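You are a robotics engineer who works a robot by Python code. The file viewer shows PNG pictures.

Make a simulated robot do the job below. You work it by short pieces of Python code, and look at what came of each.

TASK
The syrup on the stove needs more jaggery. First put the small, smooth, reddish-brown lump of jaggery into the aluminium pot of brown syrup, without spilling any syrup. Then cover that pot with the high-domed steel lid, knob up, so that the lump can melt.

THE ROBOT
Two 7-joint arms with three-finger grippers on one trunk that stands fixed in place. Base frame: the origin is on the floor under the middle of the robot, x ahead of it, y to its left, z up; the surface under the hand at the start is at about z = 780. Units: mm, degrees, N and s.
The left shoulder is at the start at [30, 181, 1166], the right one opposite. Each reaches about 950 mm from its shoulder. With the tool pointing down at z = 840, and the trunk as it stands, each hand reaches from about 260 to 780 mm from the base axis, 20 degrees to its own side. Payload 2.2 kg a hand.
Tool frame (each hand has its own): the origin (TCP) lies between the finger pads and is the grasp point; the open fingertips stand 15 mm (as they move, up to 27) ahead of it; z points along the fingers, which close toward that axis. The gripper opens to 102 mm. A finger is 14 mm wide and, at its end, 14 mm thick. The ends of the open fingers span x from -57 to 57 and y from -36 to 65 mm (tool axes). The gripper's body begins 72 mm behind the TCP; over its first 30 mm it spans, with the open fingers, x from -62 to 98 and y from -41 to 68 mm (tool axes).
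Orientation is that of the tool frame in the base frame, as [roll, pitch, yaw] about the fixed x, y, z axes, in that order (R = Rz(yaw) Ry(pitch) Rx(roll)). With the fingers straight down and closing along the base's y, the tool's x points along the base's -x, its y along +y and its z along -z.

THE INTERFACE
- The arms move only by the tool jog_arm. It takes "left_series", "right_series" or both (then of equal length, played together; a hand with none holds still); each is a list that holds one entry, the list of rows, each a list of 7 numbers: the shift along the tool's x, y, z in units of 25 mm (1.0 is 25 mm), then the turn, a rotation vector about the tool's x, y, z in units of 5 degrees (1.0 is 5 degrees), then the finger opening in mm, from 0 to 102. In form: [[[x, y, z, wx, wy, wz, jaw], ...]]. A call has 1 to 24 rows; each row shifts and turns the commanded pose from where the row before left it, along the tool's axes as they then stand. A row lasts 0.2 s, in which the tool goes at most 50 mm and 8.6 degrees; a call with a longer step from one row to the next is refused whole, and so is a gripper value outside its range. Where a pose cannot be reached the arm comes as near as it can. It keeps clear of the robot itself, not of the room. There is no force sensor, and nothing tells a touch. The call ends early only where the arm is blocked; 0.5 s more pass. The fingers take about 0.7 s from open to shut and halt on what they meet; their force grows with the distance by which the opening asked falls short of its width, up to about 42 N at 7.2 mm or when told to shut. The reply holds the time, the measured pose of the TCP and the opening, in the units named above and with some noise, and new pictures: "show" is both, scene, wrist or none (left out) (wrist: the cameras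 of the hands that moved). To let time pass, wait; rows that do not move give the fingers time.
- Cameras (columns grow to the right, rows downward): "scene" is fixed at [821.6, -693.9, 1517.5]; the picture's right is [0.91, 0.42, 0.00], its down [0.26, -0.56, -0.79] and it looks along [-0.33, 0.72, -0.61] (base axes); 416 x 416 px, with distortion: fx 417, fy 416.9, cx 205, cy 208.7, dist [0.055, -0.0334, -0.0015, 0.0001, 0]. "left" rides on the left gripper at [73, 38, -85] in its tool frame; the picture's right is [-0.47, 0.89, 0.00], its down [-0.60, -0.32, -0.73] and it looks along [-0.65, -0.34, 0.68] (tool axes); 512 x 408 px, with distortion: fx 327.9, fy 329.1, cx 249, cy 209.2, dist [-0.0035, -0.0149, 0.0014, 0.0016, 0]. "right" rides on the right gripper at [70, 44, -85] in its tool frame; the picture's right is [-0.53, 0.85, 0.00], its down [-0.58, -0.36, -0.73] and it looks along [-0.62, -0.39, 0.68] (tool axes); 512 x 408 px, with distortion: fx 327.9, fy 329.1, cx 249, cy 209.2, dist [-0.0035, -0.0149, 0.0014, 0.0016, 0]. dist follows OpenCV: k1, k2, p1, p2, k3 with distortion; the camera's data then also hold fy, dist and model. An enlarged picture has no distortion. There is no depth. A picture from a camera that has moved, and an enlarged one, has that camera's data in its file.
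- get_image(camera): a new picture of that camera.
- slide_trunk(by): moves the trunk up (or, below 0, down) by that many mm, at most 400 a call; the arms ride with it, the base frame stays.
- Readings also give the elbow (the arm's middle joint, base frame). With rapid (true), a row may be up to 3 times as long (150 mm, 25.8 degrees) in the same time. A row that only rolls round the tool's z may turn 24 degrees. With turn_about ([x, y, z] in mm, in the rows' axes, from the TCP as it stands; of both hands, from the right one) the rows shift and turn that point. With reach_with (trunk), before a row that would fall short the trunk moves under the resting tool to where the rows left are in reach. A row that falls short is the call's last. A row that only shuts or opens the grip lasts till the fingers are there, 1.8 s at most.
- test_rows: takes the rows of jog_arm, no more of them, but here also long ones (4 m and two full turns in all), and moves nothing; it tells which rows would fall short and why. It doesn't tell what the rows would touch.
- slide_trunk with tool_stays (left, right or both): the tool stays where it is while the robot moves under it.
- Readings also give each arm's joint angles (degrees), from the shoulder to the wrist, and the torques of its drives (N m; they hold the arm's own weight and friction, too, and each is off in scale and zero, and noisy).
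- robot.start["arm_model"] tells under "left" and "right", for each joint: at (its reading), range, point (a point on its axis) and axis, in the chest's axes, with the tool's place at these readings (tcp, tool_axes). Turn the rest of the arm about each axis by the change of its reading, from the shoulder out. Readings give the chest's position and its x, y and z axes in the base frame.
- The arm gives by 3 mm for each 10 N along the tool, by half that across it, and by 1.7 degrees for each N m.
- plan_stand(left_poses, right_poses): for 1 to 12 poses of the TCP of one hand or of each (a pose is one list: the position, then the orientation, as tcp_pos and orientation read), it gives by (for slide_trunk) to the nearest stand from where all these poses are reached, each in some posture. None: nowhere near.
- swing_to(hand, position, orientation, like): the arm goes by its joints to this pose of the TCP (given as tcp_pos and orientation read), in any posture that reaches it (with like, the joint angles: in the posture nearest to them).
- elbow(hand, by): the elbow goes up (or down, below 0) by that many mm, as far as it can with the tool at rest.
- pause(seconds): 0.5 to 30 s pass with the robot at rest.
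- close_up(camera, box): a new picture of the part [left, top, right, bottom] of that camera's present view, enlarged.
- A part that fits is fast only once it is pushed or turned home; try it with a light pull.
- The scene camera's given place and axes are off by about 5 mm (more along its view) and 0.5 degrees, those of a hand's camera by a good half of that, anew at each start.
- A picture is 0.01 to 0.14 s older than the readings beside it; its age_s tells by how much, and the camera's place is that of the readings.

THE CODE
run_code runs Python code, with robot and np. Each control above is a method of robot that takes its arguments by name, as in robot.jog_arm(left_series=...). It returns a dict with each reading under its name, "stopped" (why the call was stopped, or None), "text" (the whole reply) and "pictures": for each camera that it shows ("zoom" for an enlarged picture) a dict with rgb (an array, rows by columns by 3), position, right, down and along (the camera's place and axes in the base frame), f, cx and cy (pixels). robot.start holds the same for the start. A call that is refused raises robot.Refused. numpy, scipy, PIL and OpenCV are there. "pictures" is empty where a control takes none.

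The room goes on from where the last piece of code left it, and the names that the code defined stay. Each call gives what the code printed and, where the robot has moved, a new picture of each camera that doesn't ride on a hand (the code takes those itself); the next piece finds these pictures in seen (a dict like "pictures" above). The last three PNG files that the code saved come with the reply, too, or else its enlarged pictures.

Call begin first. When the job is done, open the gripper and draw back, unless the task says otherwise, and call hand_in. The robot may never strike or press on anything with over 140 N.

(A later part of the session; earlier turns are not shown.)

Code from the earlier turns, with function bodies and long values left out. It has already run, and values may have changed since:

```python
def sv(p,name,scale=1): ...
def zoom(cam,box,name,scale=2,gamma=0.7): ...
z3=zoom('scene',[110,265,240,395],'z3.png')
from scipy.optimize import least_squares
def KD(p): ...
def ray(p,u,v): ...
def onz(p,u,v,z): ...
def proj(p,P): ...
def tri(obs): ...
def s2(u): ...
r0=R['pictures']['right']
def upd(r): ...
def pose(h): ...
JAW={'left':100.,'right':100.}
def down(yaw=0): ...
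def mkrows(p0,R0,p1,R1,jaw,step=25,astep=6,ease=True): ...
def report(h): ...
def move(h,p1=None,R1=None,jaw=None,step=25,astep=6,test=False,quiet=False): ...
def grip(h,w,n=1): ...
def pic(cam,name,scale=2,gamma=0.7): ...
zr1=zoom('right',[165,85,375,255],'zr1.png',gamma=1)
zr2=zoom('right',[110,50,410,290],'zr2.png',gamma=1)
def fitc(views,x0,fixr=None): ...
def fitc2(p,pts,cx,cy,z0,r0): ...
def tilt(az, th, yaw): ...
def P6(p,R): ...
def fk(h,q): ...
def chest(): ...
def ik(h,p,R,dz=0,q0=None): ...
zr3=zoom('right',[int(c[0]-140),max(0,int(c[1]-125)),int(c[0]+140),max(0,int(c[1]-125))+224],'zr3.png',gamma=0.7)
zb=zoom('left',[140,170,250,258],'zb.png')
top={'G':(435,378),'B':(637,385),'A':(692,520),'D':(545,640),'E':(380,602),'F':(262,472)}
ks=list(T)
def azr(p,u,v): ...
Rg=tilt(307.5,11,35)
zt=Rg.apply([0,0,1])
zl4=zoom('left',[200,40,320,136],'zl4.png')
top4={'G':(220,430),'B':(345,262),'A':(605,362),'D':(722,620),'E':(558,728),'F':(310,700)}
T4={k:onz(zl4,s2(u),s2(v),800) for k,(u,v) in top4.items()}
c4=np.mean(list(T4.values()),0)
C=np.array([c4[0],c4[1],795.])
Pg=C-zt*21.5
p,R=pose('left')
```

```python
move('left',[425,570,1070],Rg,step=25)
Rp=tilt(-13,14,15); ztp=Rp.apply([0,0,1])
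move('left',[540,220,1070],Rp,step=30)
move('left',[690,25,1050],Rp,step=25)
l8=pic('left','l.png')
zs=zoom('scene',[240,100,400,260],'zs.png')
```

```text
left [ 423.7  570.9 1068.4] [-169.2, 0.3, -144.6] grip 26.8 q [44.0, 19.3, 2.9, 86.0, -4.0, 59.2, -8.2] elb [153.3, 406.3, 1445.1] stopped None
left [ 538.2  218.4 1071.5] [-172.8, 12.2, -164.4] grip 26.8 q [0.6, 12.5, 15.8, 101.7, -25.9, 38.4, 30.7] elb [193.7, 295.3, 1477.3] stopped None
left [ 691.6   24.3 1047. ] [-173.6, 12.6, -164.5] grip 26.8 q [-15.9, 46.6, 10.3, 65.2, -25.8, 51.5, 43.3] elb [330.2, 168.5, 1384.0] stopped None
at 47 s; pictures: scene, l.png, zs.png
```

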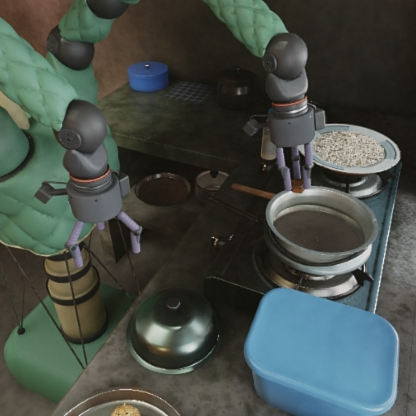

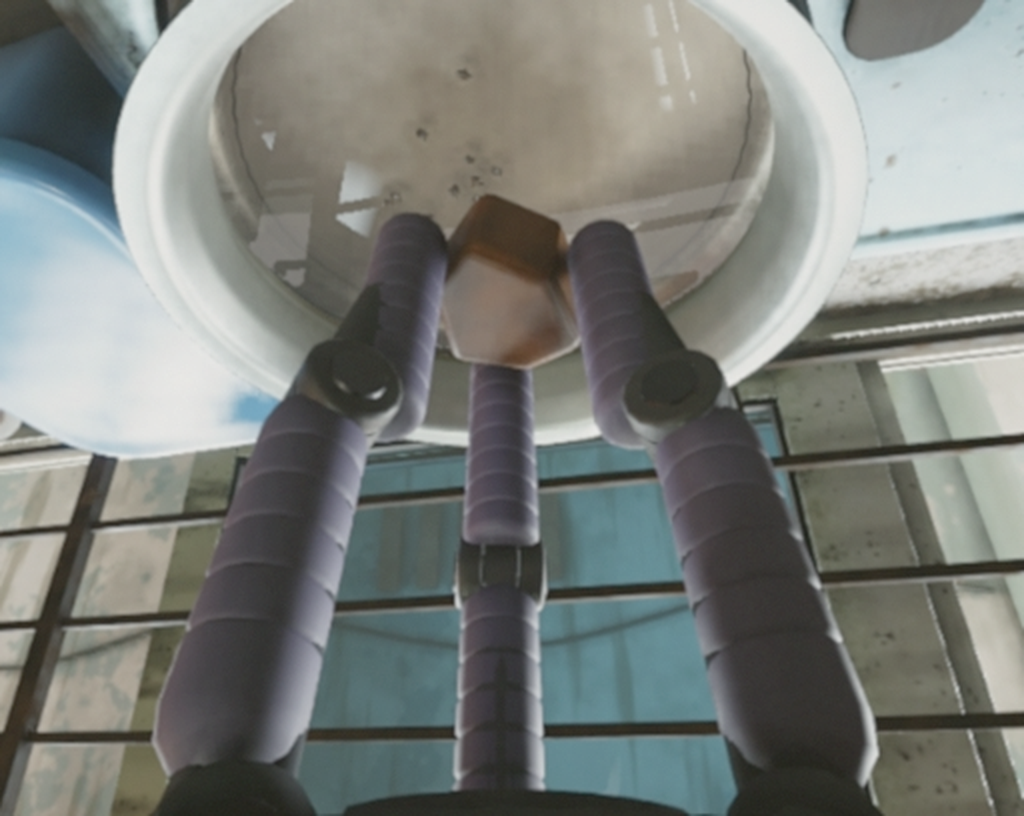

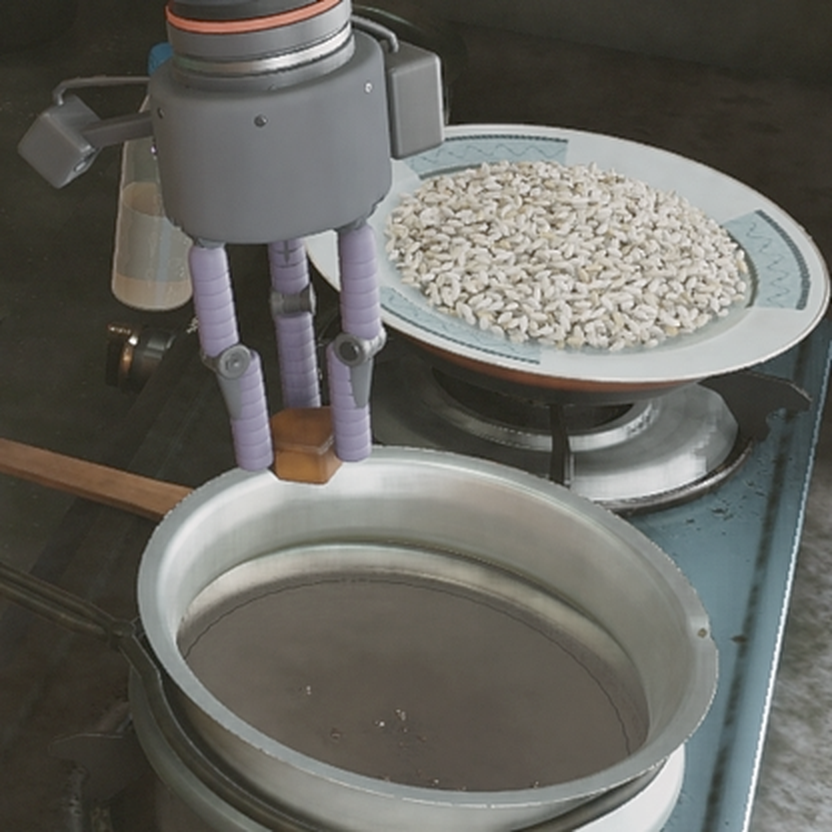

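```python
rimL=[(113,165),(130,80),(165,22),(135,260),(200,345),(280,400),(430,442),(560,443),(740,380),(820,305),(866,170),(845,80),(808,20)]
syL=[(209,130),(222,75),(225,215),(280,290),(330,320),(680,300),(745,235),(775,140),(762,80)]
def res(x): return [np.hypot(*(onz(l8,s2(u),s2(v),x[2])[:2]-x[:2]))-108.5 for u,v in rimL]
r=least_squares(res,[750,5,976]); print(r.x,np.std(r.fun),fitc2(l8,syL,r.x[0],r.x[1],940,92))
print('speck',tri([(l8,s2(464),s2(74)),(zr2,s2(434),s2(266)),(zr1,s2(450),s2(299))]))
tgt=np.array([738,10,955.])-ztp*36
print(tgt)
move('left',tgt+[0,0,50],Rp,test=True)
move('left',tgt+[0,0,50],Rp,step=15)
move('left',tgt,Rp,step=12)
l9=pic('left','l.png')
zs=zoom('scene',[255,140,385,270],'zs.png')
```

```text
[753.2   8.8 975.9] 0.6988238650868602 (array([940.5,  91.6]), np.float64(1.06))
speck (array([762.5,  -5.5, 859.4]), [8.6, 5.0, 5.1])
[729.5  12.  989.9]
every row is in reach
left [ 729.7   13.8 1041.6] [-173.6, 12.5, -164.5] grip 26.8 q [-15.7, 56.1, 6.2, 54.0, -24.0, 56.7, 40.2] elb [356.2, 148.7, 1348.4] stopped None
left [729.8  12.9 989.8] [-173.2, 12.0, -164.0] grip 26.8 q [-14.2, 58.5, 8.4, 54.2, -24.6, 51.9, 41.2] elb [364.8, 145.9, 1325.9] stopped None
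at 49 s; pictures: scene, l.png, zs.png
```

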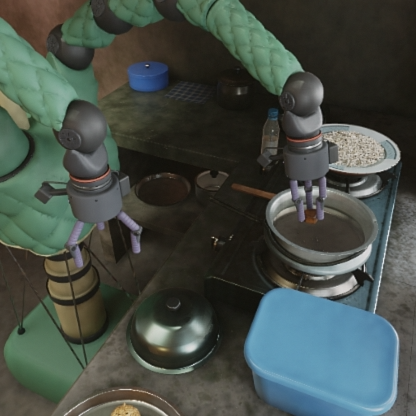

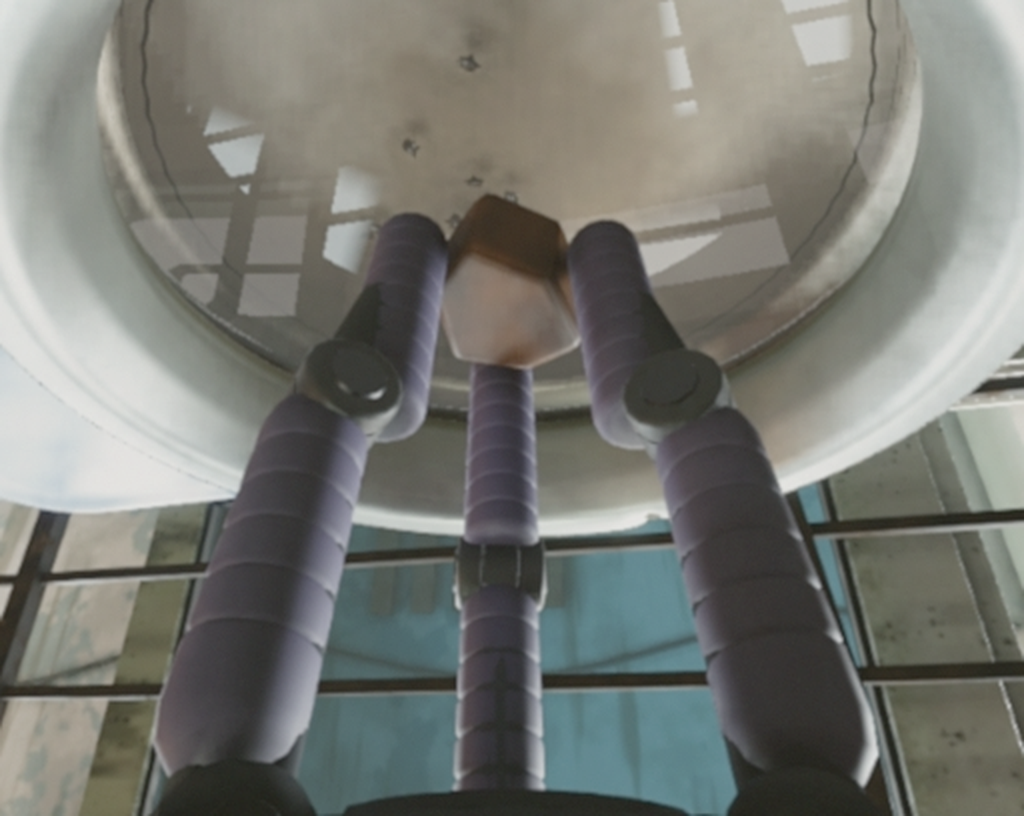

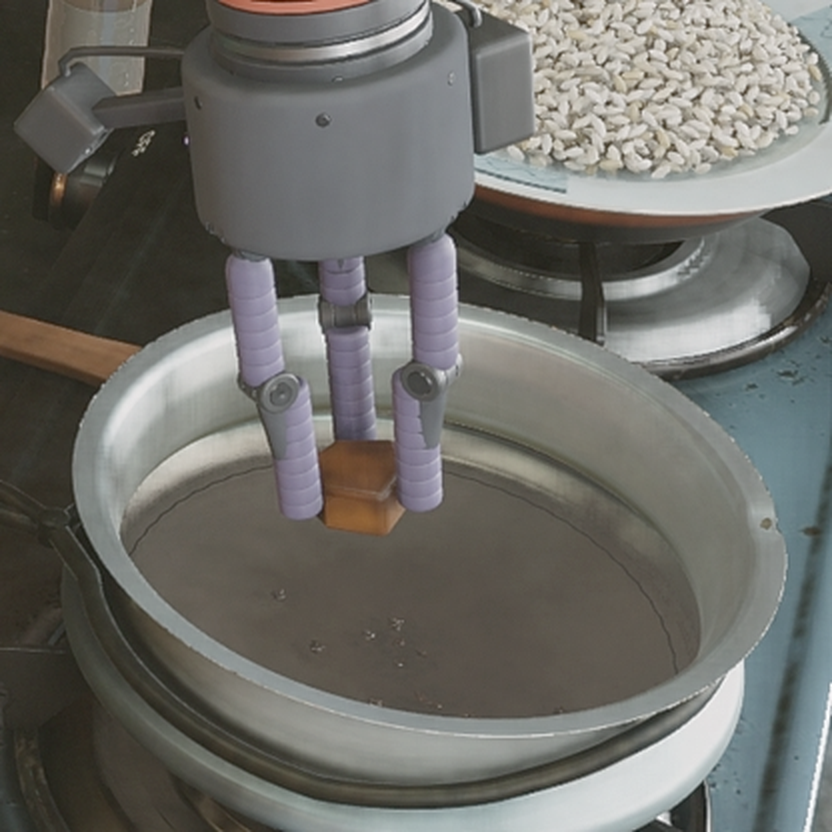

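```python
move('left',[733,11,978],Rp,step=6)
zs=zoom('scene',[275,180,355,260],'zs0.png')
JAW['left']=40
upd(robot.jog_arm(left_series=[[[0,0,0,0,0,0,w] for w in (31,35,40,40,40)]])); report('left')
upd(robot.pause(seconds=1.5))
l10=pic('left','l.png')
zs=zoom('scene',[255,140,385,270],'zs.png')
```

```text
left [733.3   9.2 978.9] [-173.4, 12.4, -164.1] grip 26.8 q [-14.0, 59.9, 8.5, 53.2, -25.3, 51.1, 41.6] elb [370.0, 142.5, 1320.1] stopped None
left [731.8  10.3 979.2] [-173.5, 12.4, -164.1] grip 37.6 q [-14.1, 60.0, 8.5, 53.1, -25.3, 51.4, 41.6] elb [370.0, 142.5, 1320.1] stopped None
at 54 s; pictures: scene, zs0.png, l.png, zs.png
```

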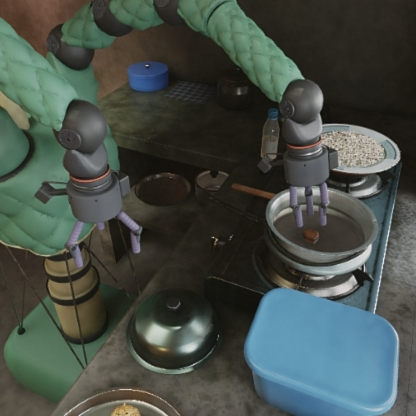

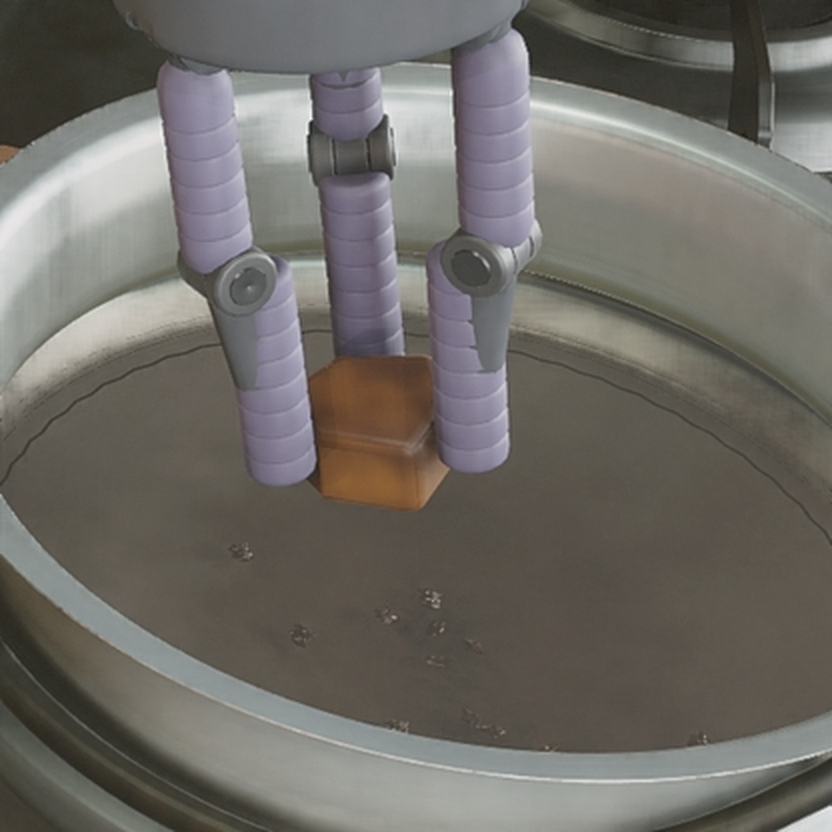

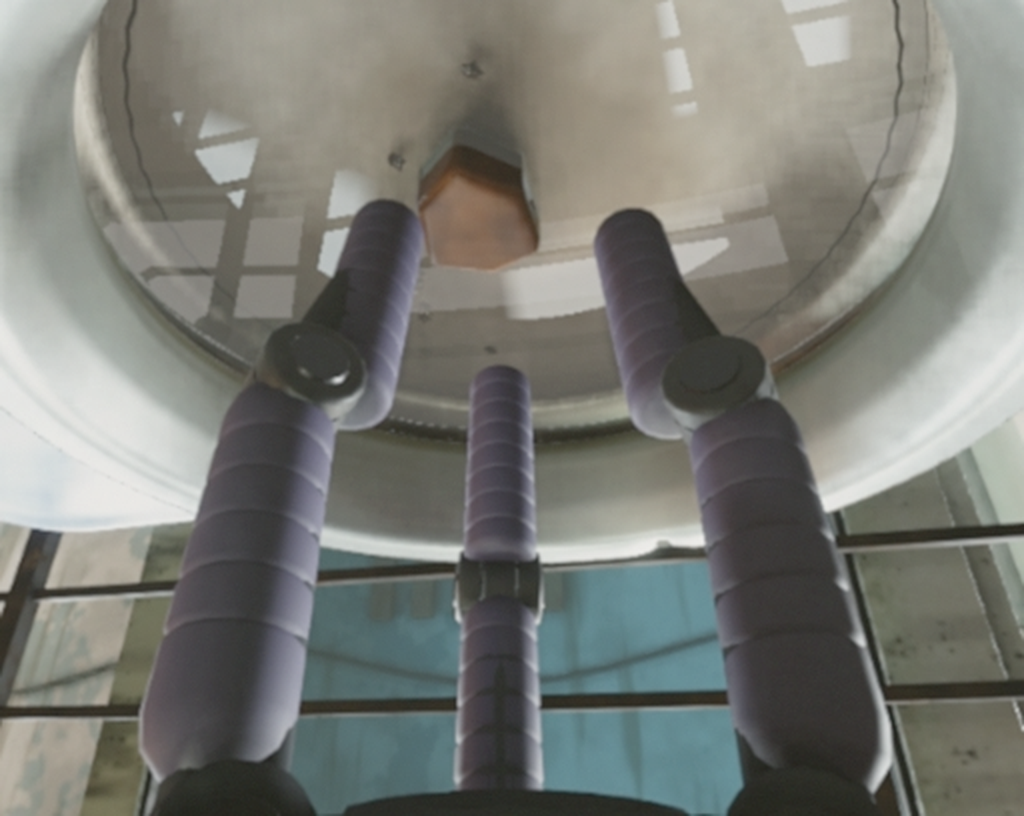

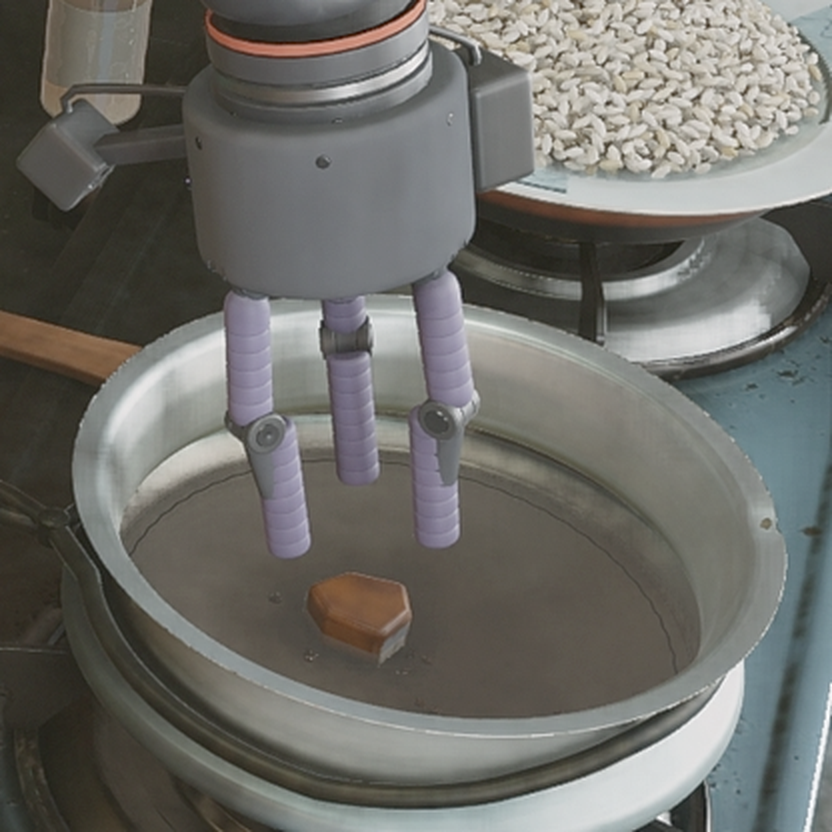

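```python
move('left',[705,20,1080],Rp,step=20)
move('left',[590,250,1130],down(-28),jaw=100,step=30)
l11=pic('left','l.png')
def circ(c,r,n=None,N=72):
    n=np.array([0,0,1.]) if n is None else np.array(n)/np.linalg.norm(n)
    a=np.cross([0,1,0],n);a/=np.linalg.norm(a);b=np.cross(n,a);t=np.linspace(0,2*np.pi,N,endpoint=False)
    return np.array(c)+r*(np.outer(np.cos(t),a)+np.outer(np.sin(t),b))
uv=proj(l11,circ([751,7,976],108.5)); print(uv.min(0),uv.max(0))
lidR3=[(495,11),(330,45),(200,155),(147,310),(170,415),(650,48),(780,155),(835,310),(815,420)]
def res(x): return [np.hypot(*(onz(zr3,s2(u),s2(v),781)[:2]-x[:2]))-x[2] for u,v in lidR3]
r=least_squares(res,[537,-233,100]); print('lid rim',r.x,np.std(r.fun))
print('knob top',tri([(zr3,s2(490),s2(572)),(r0,s2(428),s2(95))]),tri([(zr3,s2(490),s2(572)),(r0,s2(428),s2(95)),(z3,s2(402),s2(242))]))
```

```text
left [ 704.5   20.2 1080.6] [-172.9, 12.6, -164.6] grip 37.6 q [-16.6, 48.0, 8.3, 60.3, -23.6, 56.3, 40.9] elb [333.2, 162.3, 1386.1] stopped None
left [ 588.4  251.4 1128.1] [-179.8, -0.4, 152.1] grip 97.6 q [0.1, 27.0, 7.6, 77.7, -21.5, 69.3, -20.0] elb [250.6, 282.2, 1450.1] stopped None
[162.7 218.1] [328.5 310.5]
lid rim [ 536.9 -239.7   99.9] 0.2996823729882149
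knob top (array([ 538.9, -237.6,  862.8]), [1.7, 1.7]) (array([ 537.4, -235.8,  867.8]), [3.9, 1.3, 3.4])
at 59 s; pictures: scene, l.png
```

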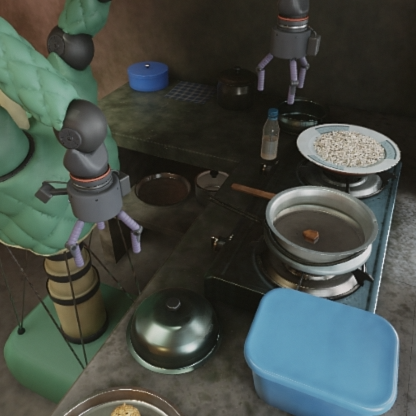

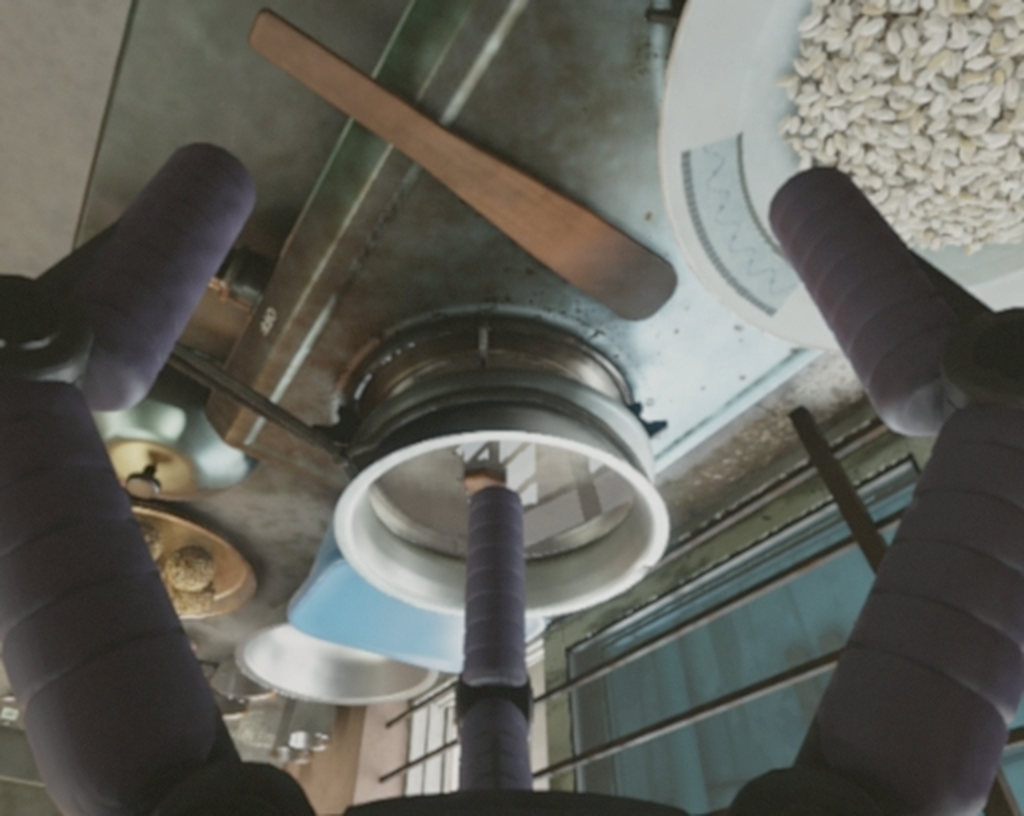

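```python
r=upd(robot.slide_trunk(by=115,tool_stays='both')); print(r['text'])
def longrows(h,poses,jaw=50):
    p0,R0=pose(h); rows=[]
    for p1,R1 in poses:
        rows.append([*map(float,R0.inv().apply(np.array(p1)-p0)/25),*map(float,np.degrees((R0.inv()*R1).as_rotvec())/5),jaw]); p0,R0=np.array(p1,float),R1
    return rows
for th in (0,3,5,7,9,12):
    R=tilt(15,th,45); z_=R.apply([0,0,1])
    ps=[(np.array([540,-230,1100])-15*z_,R),(np.array([752,7,1095])-15*z_,R),(np.array([752,7,1050])-15*z_,R)]
    print(th,robot.test_rows(right_series=[longrows('right',ps)])['text'])
```

```text
time_s: 61.0
left_tcp_pos: [589.6, 250.7, 1125.8]
left_orientation: [-179.8, -0.6, 152.0]
left_grip_width: 97.2
left_joint angles: [4.0, 33.1, 9.5, 83.4, -24.8, 55.4, -17.5]
left_joint torques: [-8.38, -21.47, -12.23, -7.91, 0.34, -0.04, -0.01]
left_elbow: [287.0, 292.7, 1529.7]
right_tcp_pos: [420.6, -260.8, 1000.0]
right_orientation: [-179.9, 0.0, -135.2]
right_grip_width: 99.7
right_joint angles: [13.3, 5.8, 49.2, 95.7, -40.7, 30.7, -22.5]
right_joint torques: [-3.97, -14.14, -9.16, -3.14, 0.11, 0.03, -0.05]
right_elbow: [218.0, -311.3, 1513.1]
trunk travel left (down, up): [-368.0, 172.0]
chest position: [3.8, 0.2, 1280.3]
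chest axes: [[1.0, 0.0, -0.0032], [0.0, 1.0, 0.0001], [0.0032, -0.0001, 1.0]]
0 right hand would fall short: row 2, 3 (row 2: the arm is stretched; short by 25.0 mm and 0.0 degrees; no clear posture reaches the last pose from here; it does with the tool turned by [21.0, -21.0, 0.0] degrees about the base axes; with reach_with the robot looks for a place from which the rows are in reach)
3 right hand would fall short: row 2, 3 (row 2: the arm is stretched; short by 10.0 mm and 0.0 degrees; no clear posture reaches the last pose from here; it does with the tool turned by [21.0, -21.0, 1.0] degrees about the base axes; with reach_with the robot looks for a place from which the rows are in reach)
5 every row is in reach
7 every row is in reach
9 every row is in reach
12 every row is in reach
at 61 s; pictures: scene
```

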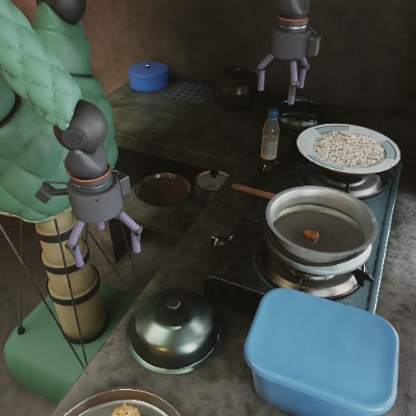

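```python
Rk=tilt(15,8,45); zk=Rk.apply([0,0,1])
move('right',[455,-258,900],Rk,jaw=60,step=20)
r4=pic('right','r.png')
c=proj(r4,[538,-238,855])[0];print(c)
zr4=zoom('right',[int(c[0]-50),int(c[1]-40),int(c[0]+50),int(c[1]+40)],'zr4.png')
zs4=zoom('scene',[150,282,200,332],'zs.png')
```

```text
right [ 454.6 -257.1  899.8] [-176.0, 6.7, -134.6] grip 57.6 q [18.5, 15.3, 61.0, 80.4, -56.5, 17.5, -11.4] elb [256.9, -318.5, 1429.3] stopped None
[249.4 217.4]
at 64 s; pictures: scene, r.png, zr4.png, zs.png
```

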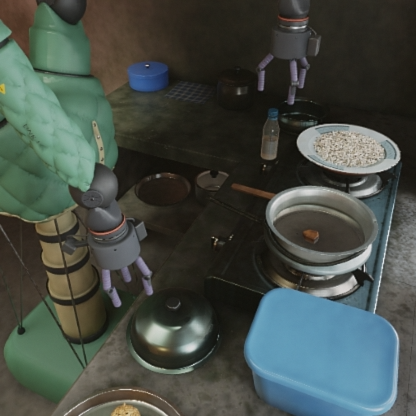

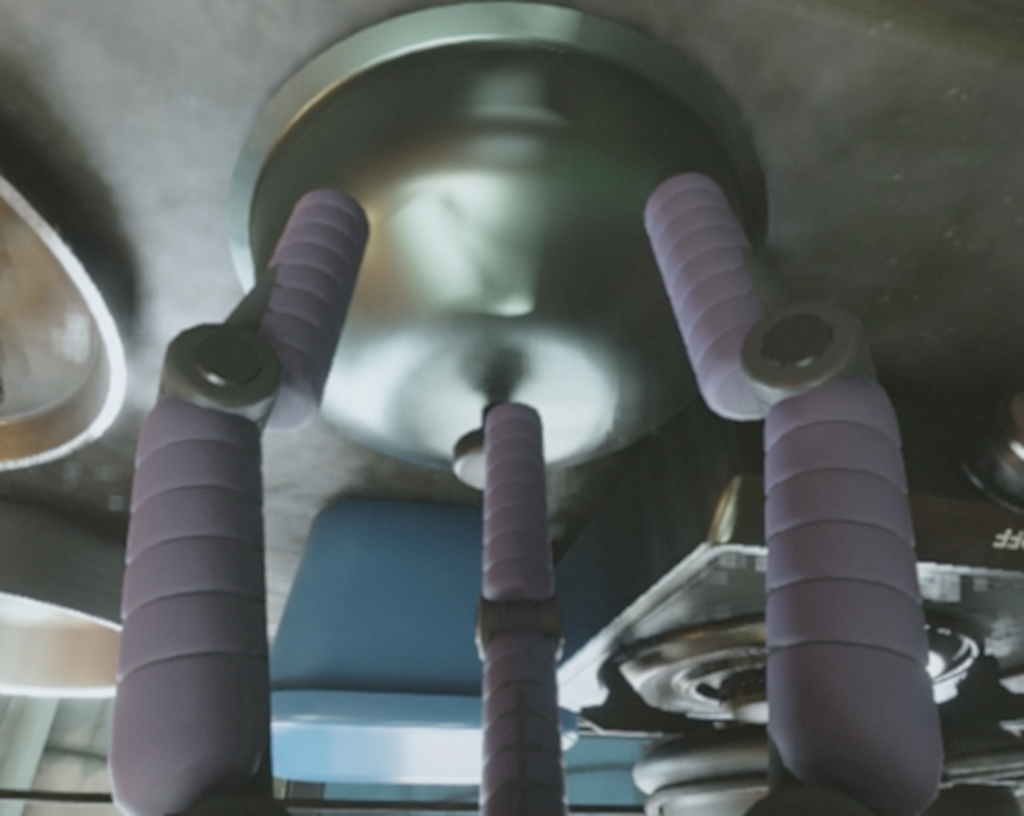

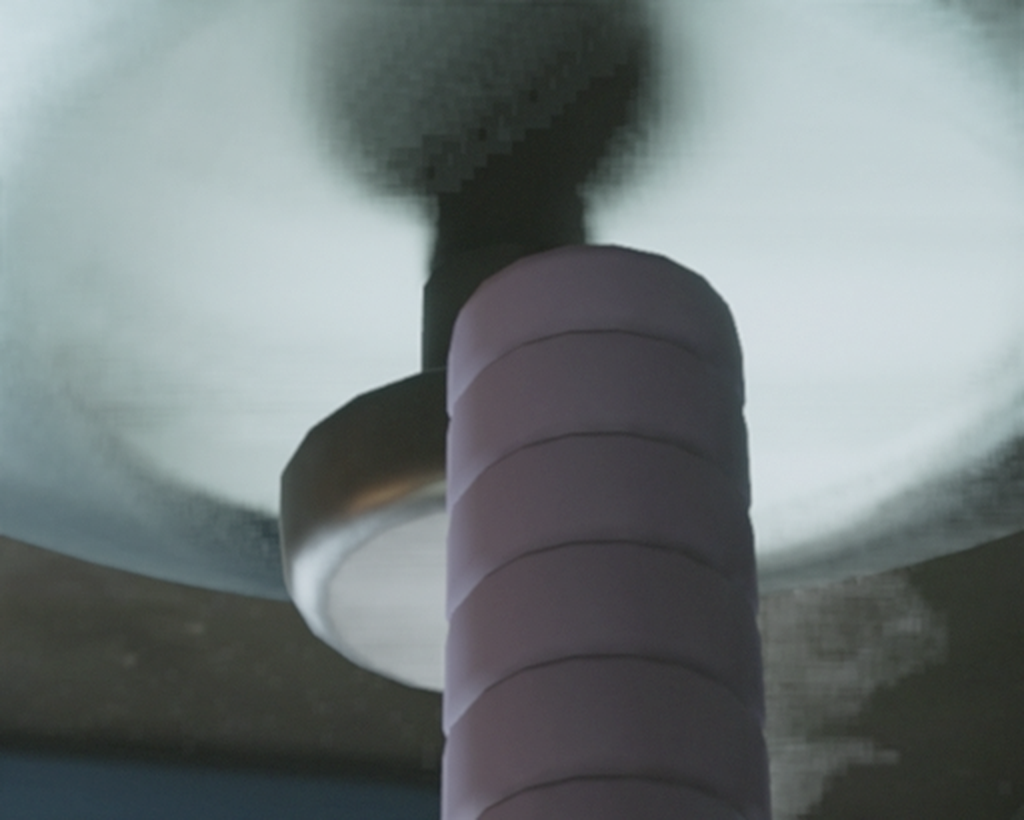

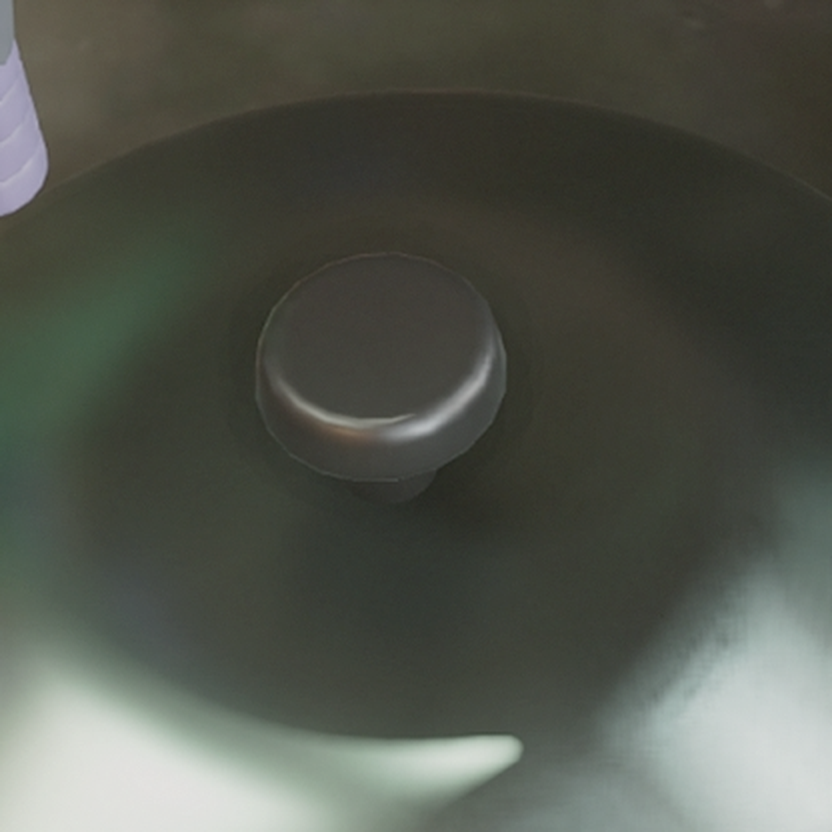

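```python
K=np.array([537.5,-239,860.])
move('right',K-zk*60,Rk,jaw=50,step=15)
r5=pic('right','r.png')
c=proj(r5,K)[0];print(c)
zr5=zoom('right',[int(c[0]-55),int(c[1]-50),int(c[0]+55),int(c[1]+38)],'zr5.png')
lidR4=[(490,2),(380,24),(290,78),(243,145),(229,215),(243,280),(600,18),(690,65),(750,135),(768,210)]
def res(x): return [np.hypot(*(onz(r4,s2(u),s2(v),781)[:2]-x[:2]))-x[2] for u,v in lidR4]
r=least_squares(res,[537,-233,100]); print('lid rim',r.x,np.std(r.fun))
```

```text
right [ 528.7 -240.8  919.6] [-176.0, 6.9, -134.6] grip 47.4 q [13.2, 26.5, 47.7, 76.3, -43.0, 22.9, -20.7] elb [294.7, -303.0, 1431.4] stopped None
[249.7 106.9]
lid rim [ 539.7 -237.9  100.9] 0.22951019126833405
at 66 s; pictures: scene, r.png, zr5.png
```

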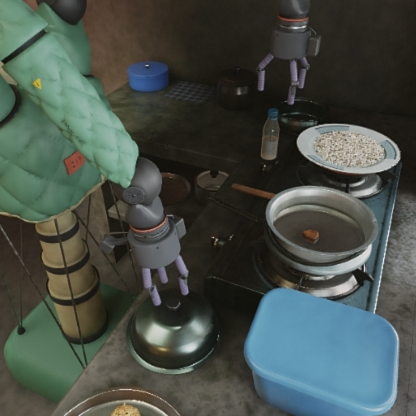

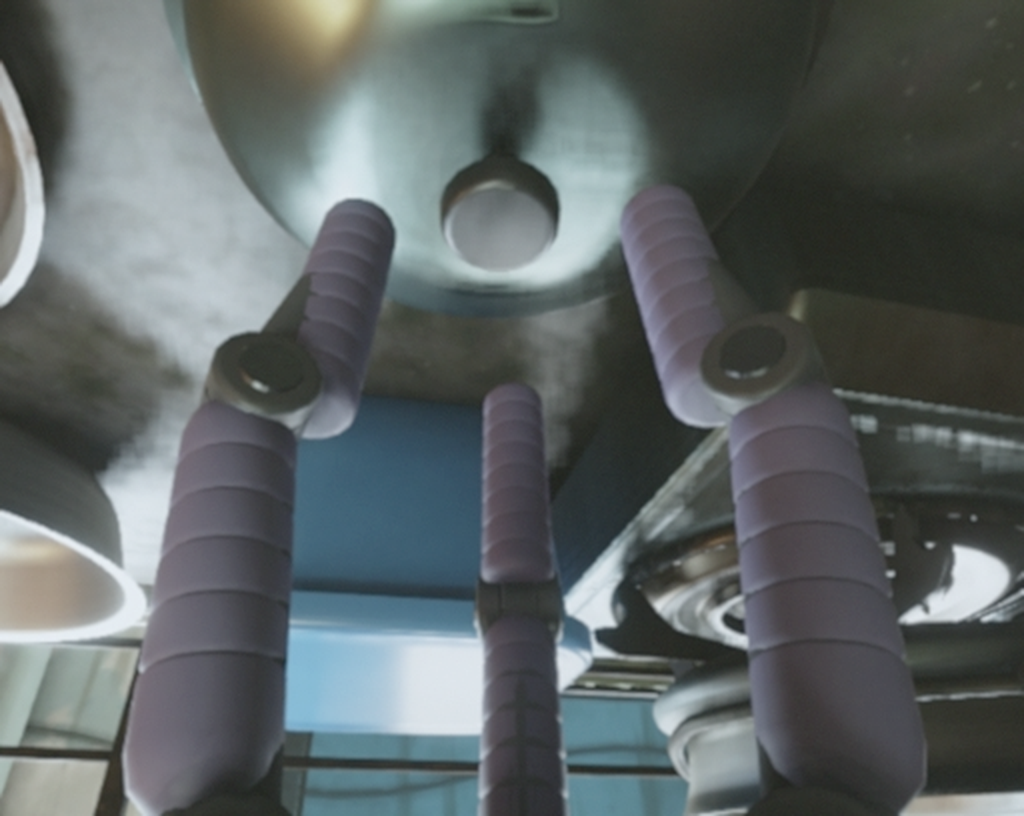

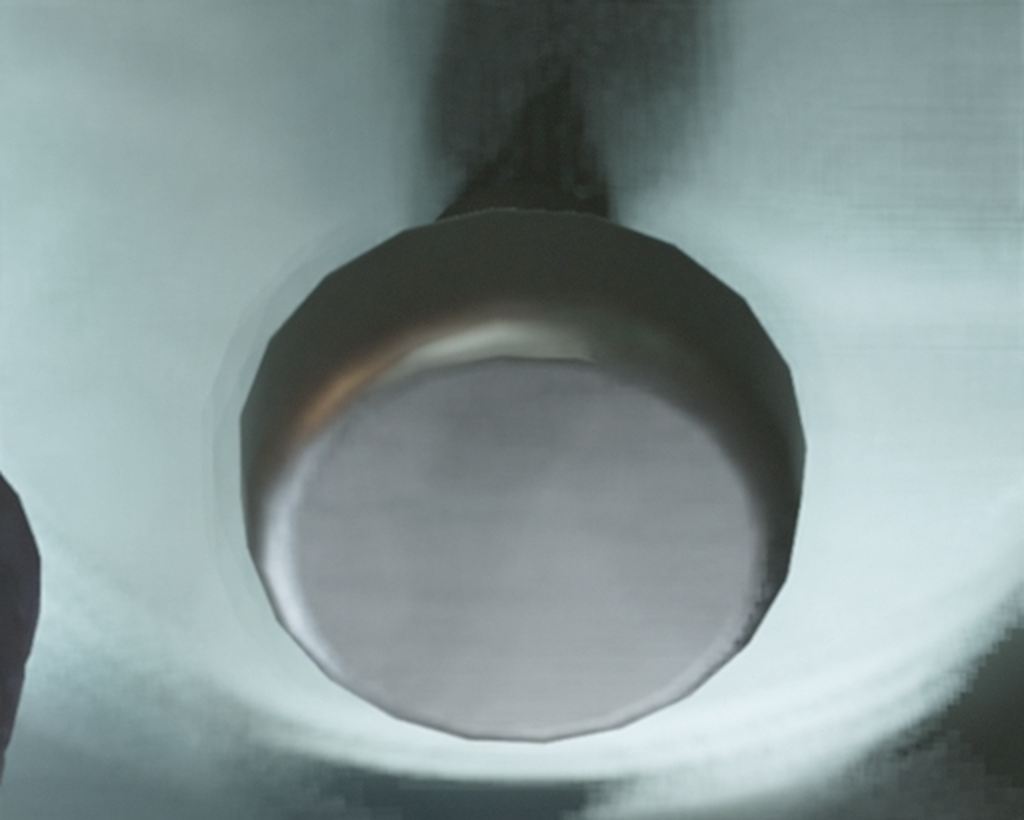

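```python
kt,e=tri([(zr5,s2(522),s2(545)),(zr3,s2(490),s2(572)),(zr4,s2(508),s2(597))]);print('top',kt,e)
print(tri([(zr5,s2(522),s2(545)),(zr4,s2(508),s2(597))]))
def zon(p,u,v,xy):
    o,d=ray(p,s2(u),s2(v)); t=np.dot(np.array(xy)-o[:2],d[:2])/np.dot(d[:2],d[:2]); return o+t*d
print('stem base',zon(zr4,508,295,kt[:2]))
print('dia',np.linalg.norm(onz(zr5,s2(240),s2(450),kt[2]-6)-onz(zr5,s2(805),s2(450),kt[2]-6)))
print('under edge',zon(zr5,522,208,kt[:2]-13*np.array([np.cos(.26),np.sin(.26)])))
# finger tips of right hand, in tool frame, for the camera's offset
p,R=pose('right')
for a in (90,210,330):
    for zz in (22,26):
        P=p+R.apply([(47.4/2+7)*np.cos(np.radians(a)),(47.4/2+7)*np.sin(np.radians(a)),zz]); print(a,zz,proj(r5,P)*2+.5)
```

```text
top [ 532.1 -240.2  872.2] [0.1, 0.3, 0.3]
(array([ 532.4, -240. ,  872.1]), [0.1, 0.1])
stem base [ 532.1 -240.   850.1]
dia 28.06455880138922
under edge [ 519.4 -243.1  864.4]
90 22 [[643.4 238.2]]
90 26 [[640.2 226.6]]
210 22 [[507.2 413.5]]
210 26 [[507.1 401.4]]
330 22 [[358.3 248.4]]
330 26 [[361.4 236.8]]
at 66 s; pictures: none, as the robot has not moved
```

```python
K=np.array([535,-239.5,864.])
move('right',K-zk*20,Rk,step=10)
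r6=pic('right','r.png')
zs6=zoom('scene',[140,265,210,335],'zs.png')
```

```text
right [ 533.6 -241.   885.1] [-176.1, 7.0, -135.1] grip 47.4 q [14.5, 31.4, 48.8, 71.8, -45.5, 21.6, -18.8] elb [310.3, -301.7, 1401.6] stopped None
at 67 s; pictures: scene, r.png, zs.png
```

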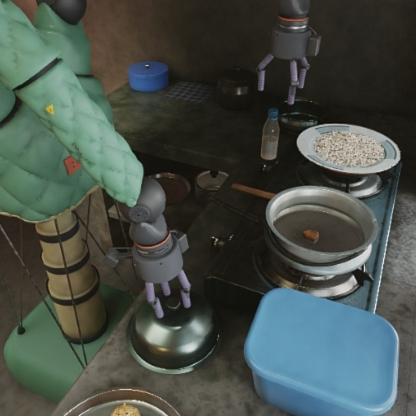

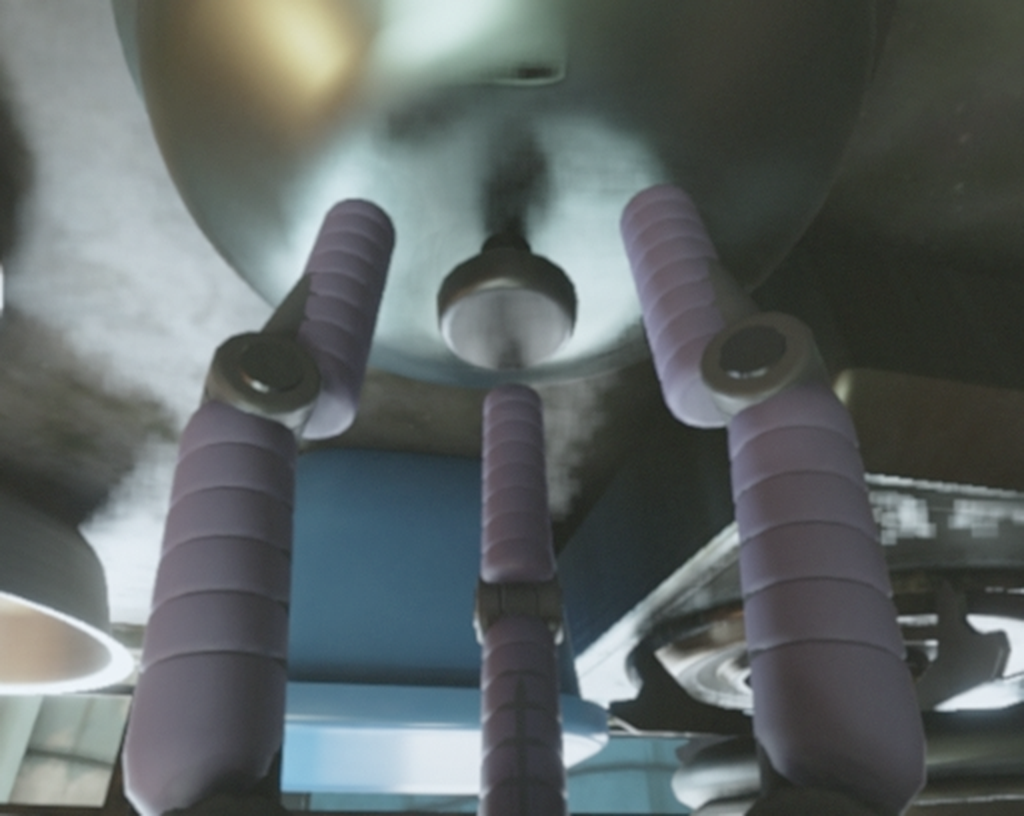

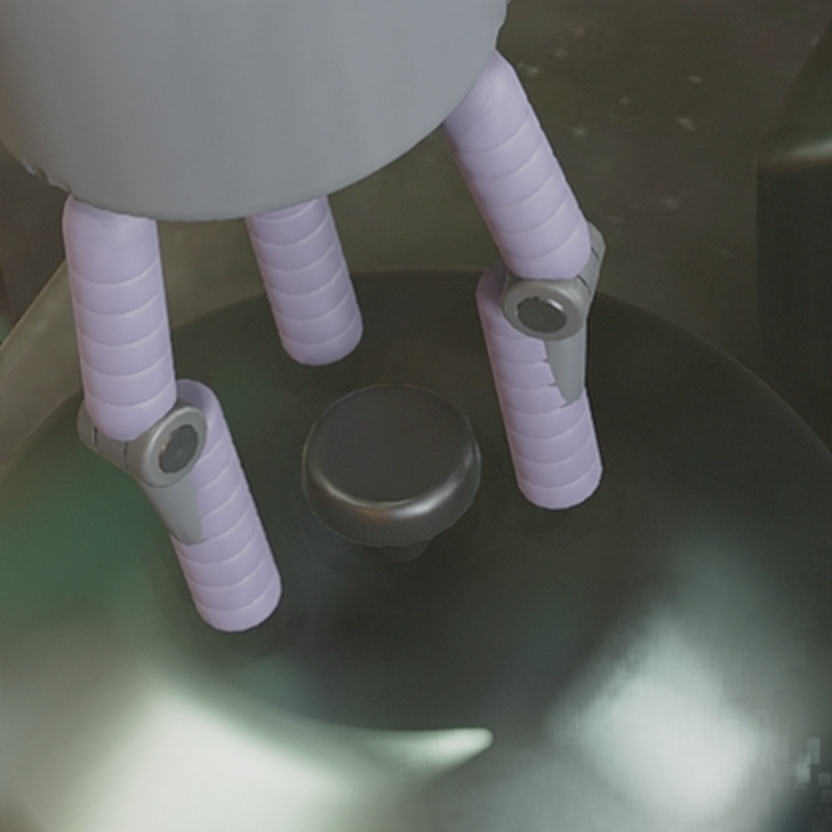

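```python
tips=[tri([(zs6,s2(a),s2(b)),(r6,s2(c),s2(d))]) for a,b,c,d in[(240,598,360,232),(322,333,657,218),(561,477,512,402)]]
for t in tips: print(t)
tc=np.mean([t[0] for t in tips],0); p,R=pose('right'); print('tip ctr',tc,'nominal',p+R.apply([0,0,26]))
kt,e=tri([(zs6,s2(390),s2(443)),(r6,s2(507),s2(327))]);print(kt,e,'rel',kt-tc, R.inv().apply(kt-tc))
```

```text
(array([ 526.4, -267.4,  859.9]), [2.7, 2.7])
(array([ 512.2, -213.7,  859.4]), [3.3, 3.3])
(array([ 565.6, -228.4,  865.1]), [3.4, 3.4])
tip ctr [ 534.7 -236.5  861.5] nominal [ 537.1 -240.   859.4]
[ 537.6 -236.1  868. ] [3.5, 3.5] rel [2.9 0.4 6.6] [-3.1 -2.2 -6.1]
at 67 s; pictures: none, as the robot has not moved
```

```python
p,R=pose('right')
move('right',p+[3.8,0.7,-6],Rk,step=6)
zs=zoom('scene',[140,265,210,335],'zs0.png')
JAW['right']=15
upd(robot.jog_arm(right_series=[[[0,0,0,0,0,0,w] for w in (42,37,33,29,25,20,15,15)]])); report('right')
r7=pic('right','r.png')
zs7=zoom('scene',[110,255,240,385],'zs.png')
Pgrasp,Rgrasp=pose('right')
```

```text
right [ 537.7 -239.7  879.1] [-175.7, 6.7, -134.5] grip 47.4 q [14.3, 32.7, 49.0, 70.3, -46.5, 21.7, -18.2] elb [312.2, -301.9, 1395.5] stopped None
right [ 537.5 -239.8  879.3] [-175.6, 6.9, -134.5] grip 25.6 q [14.4, 32.6, 49.1, 70.4, -46.6, 21.2, -18.3] elb [311.6, -298.5, 1394.4] stopped None
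at 71 s; pictures: scene, zs0.png, r.png, zs.png
```

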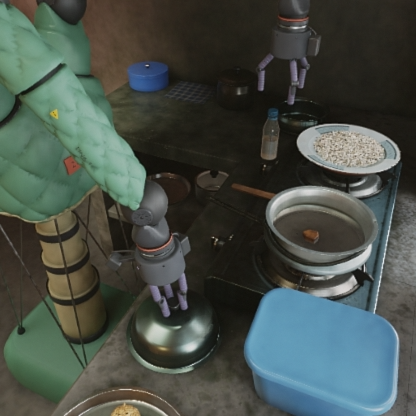

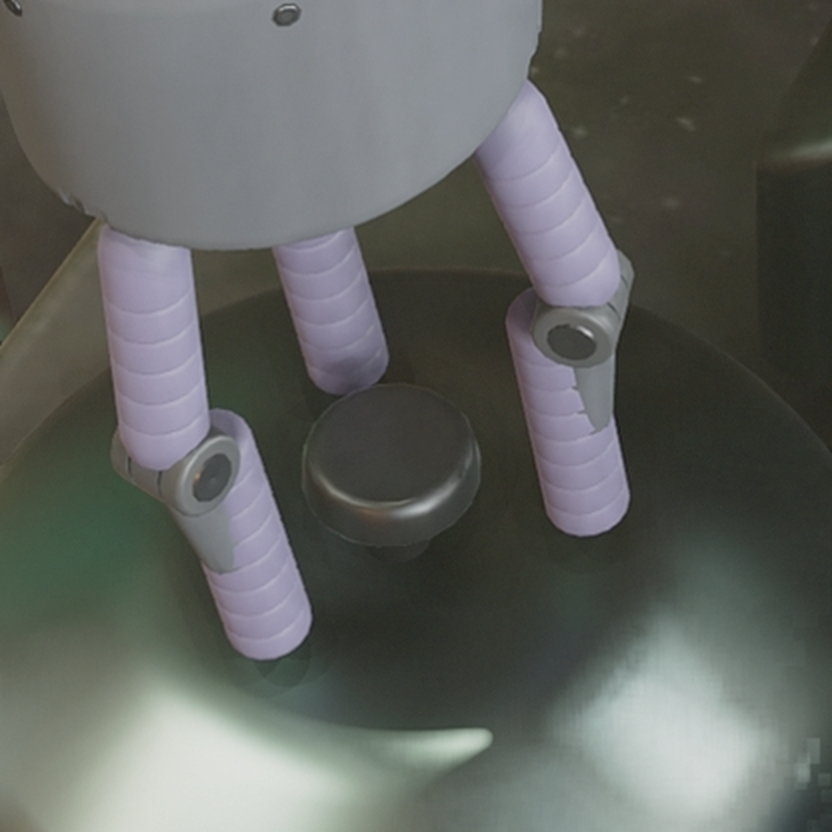

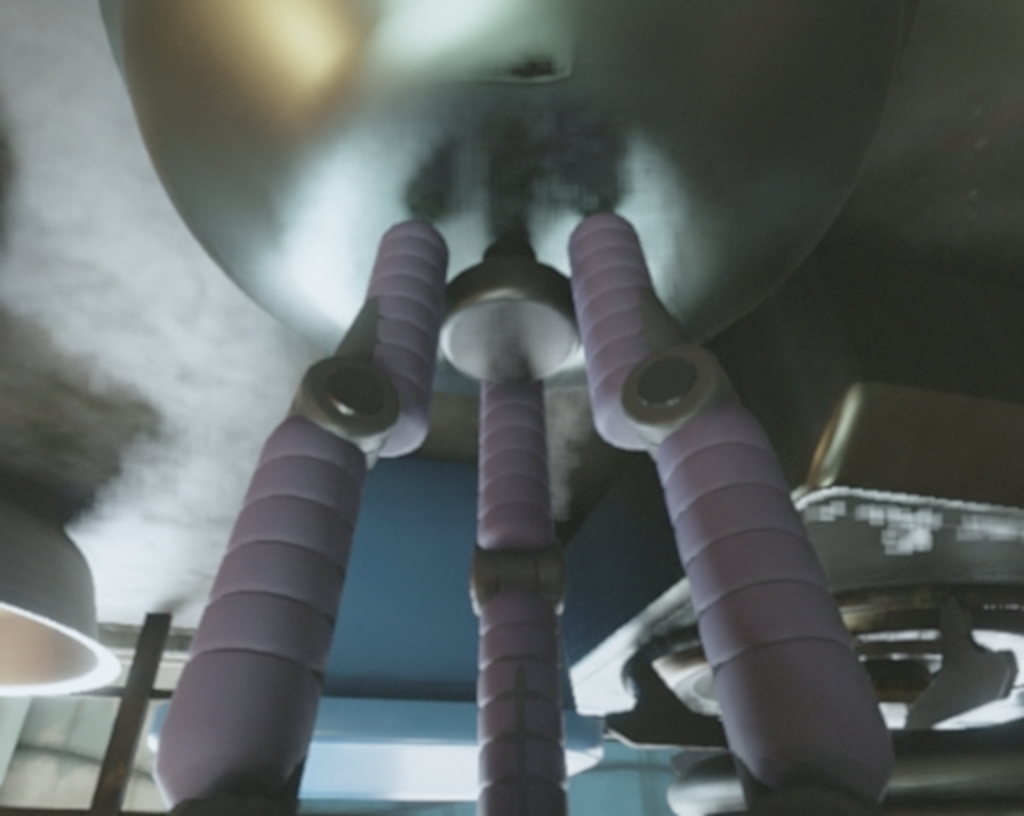

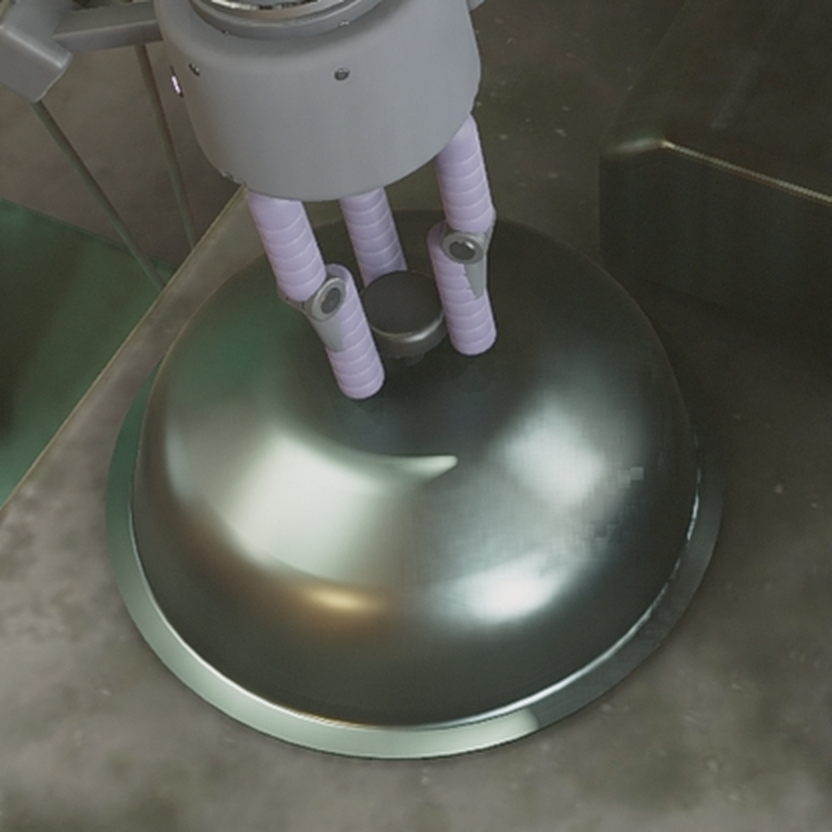

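```python
move('right',Pgrasp+[0,0,40],Rgrasp,step=8)
upd(robot.pause(seconds=1))
r8=pic('right','r.png')
zs8=zoom('scene',[110,245,240,375],'zs.png')
report('right')
```

```text
right [ 538.1 -239.4  919.2] [-175.6, 6.8, -134.5] grip 25.6 q [12.8, 27.8, 47.2, 75.1, -43.0, 23.3, -20.7] elb [300.3, -300.2, 1426.2] stopped None
right [ 538.2 -239.5  919. ] [-175.6, 6.8, -134.5] grip 25.6 q [12.8, 27.8, 47.1, 75.1, -42.9, 23.4, -20.7] elb [300.3, -300.2, 1426.2] stopped None
at 73 s; pictures: scene, r.png, zs.png
```

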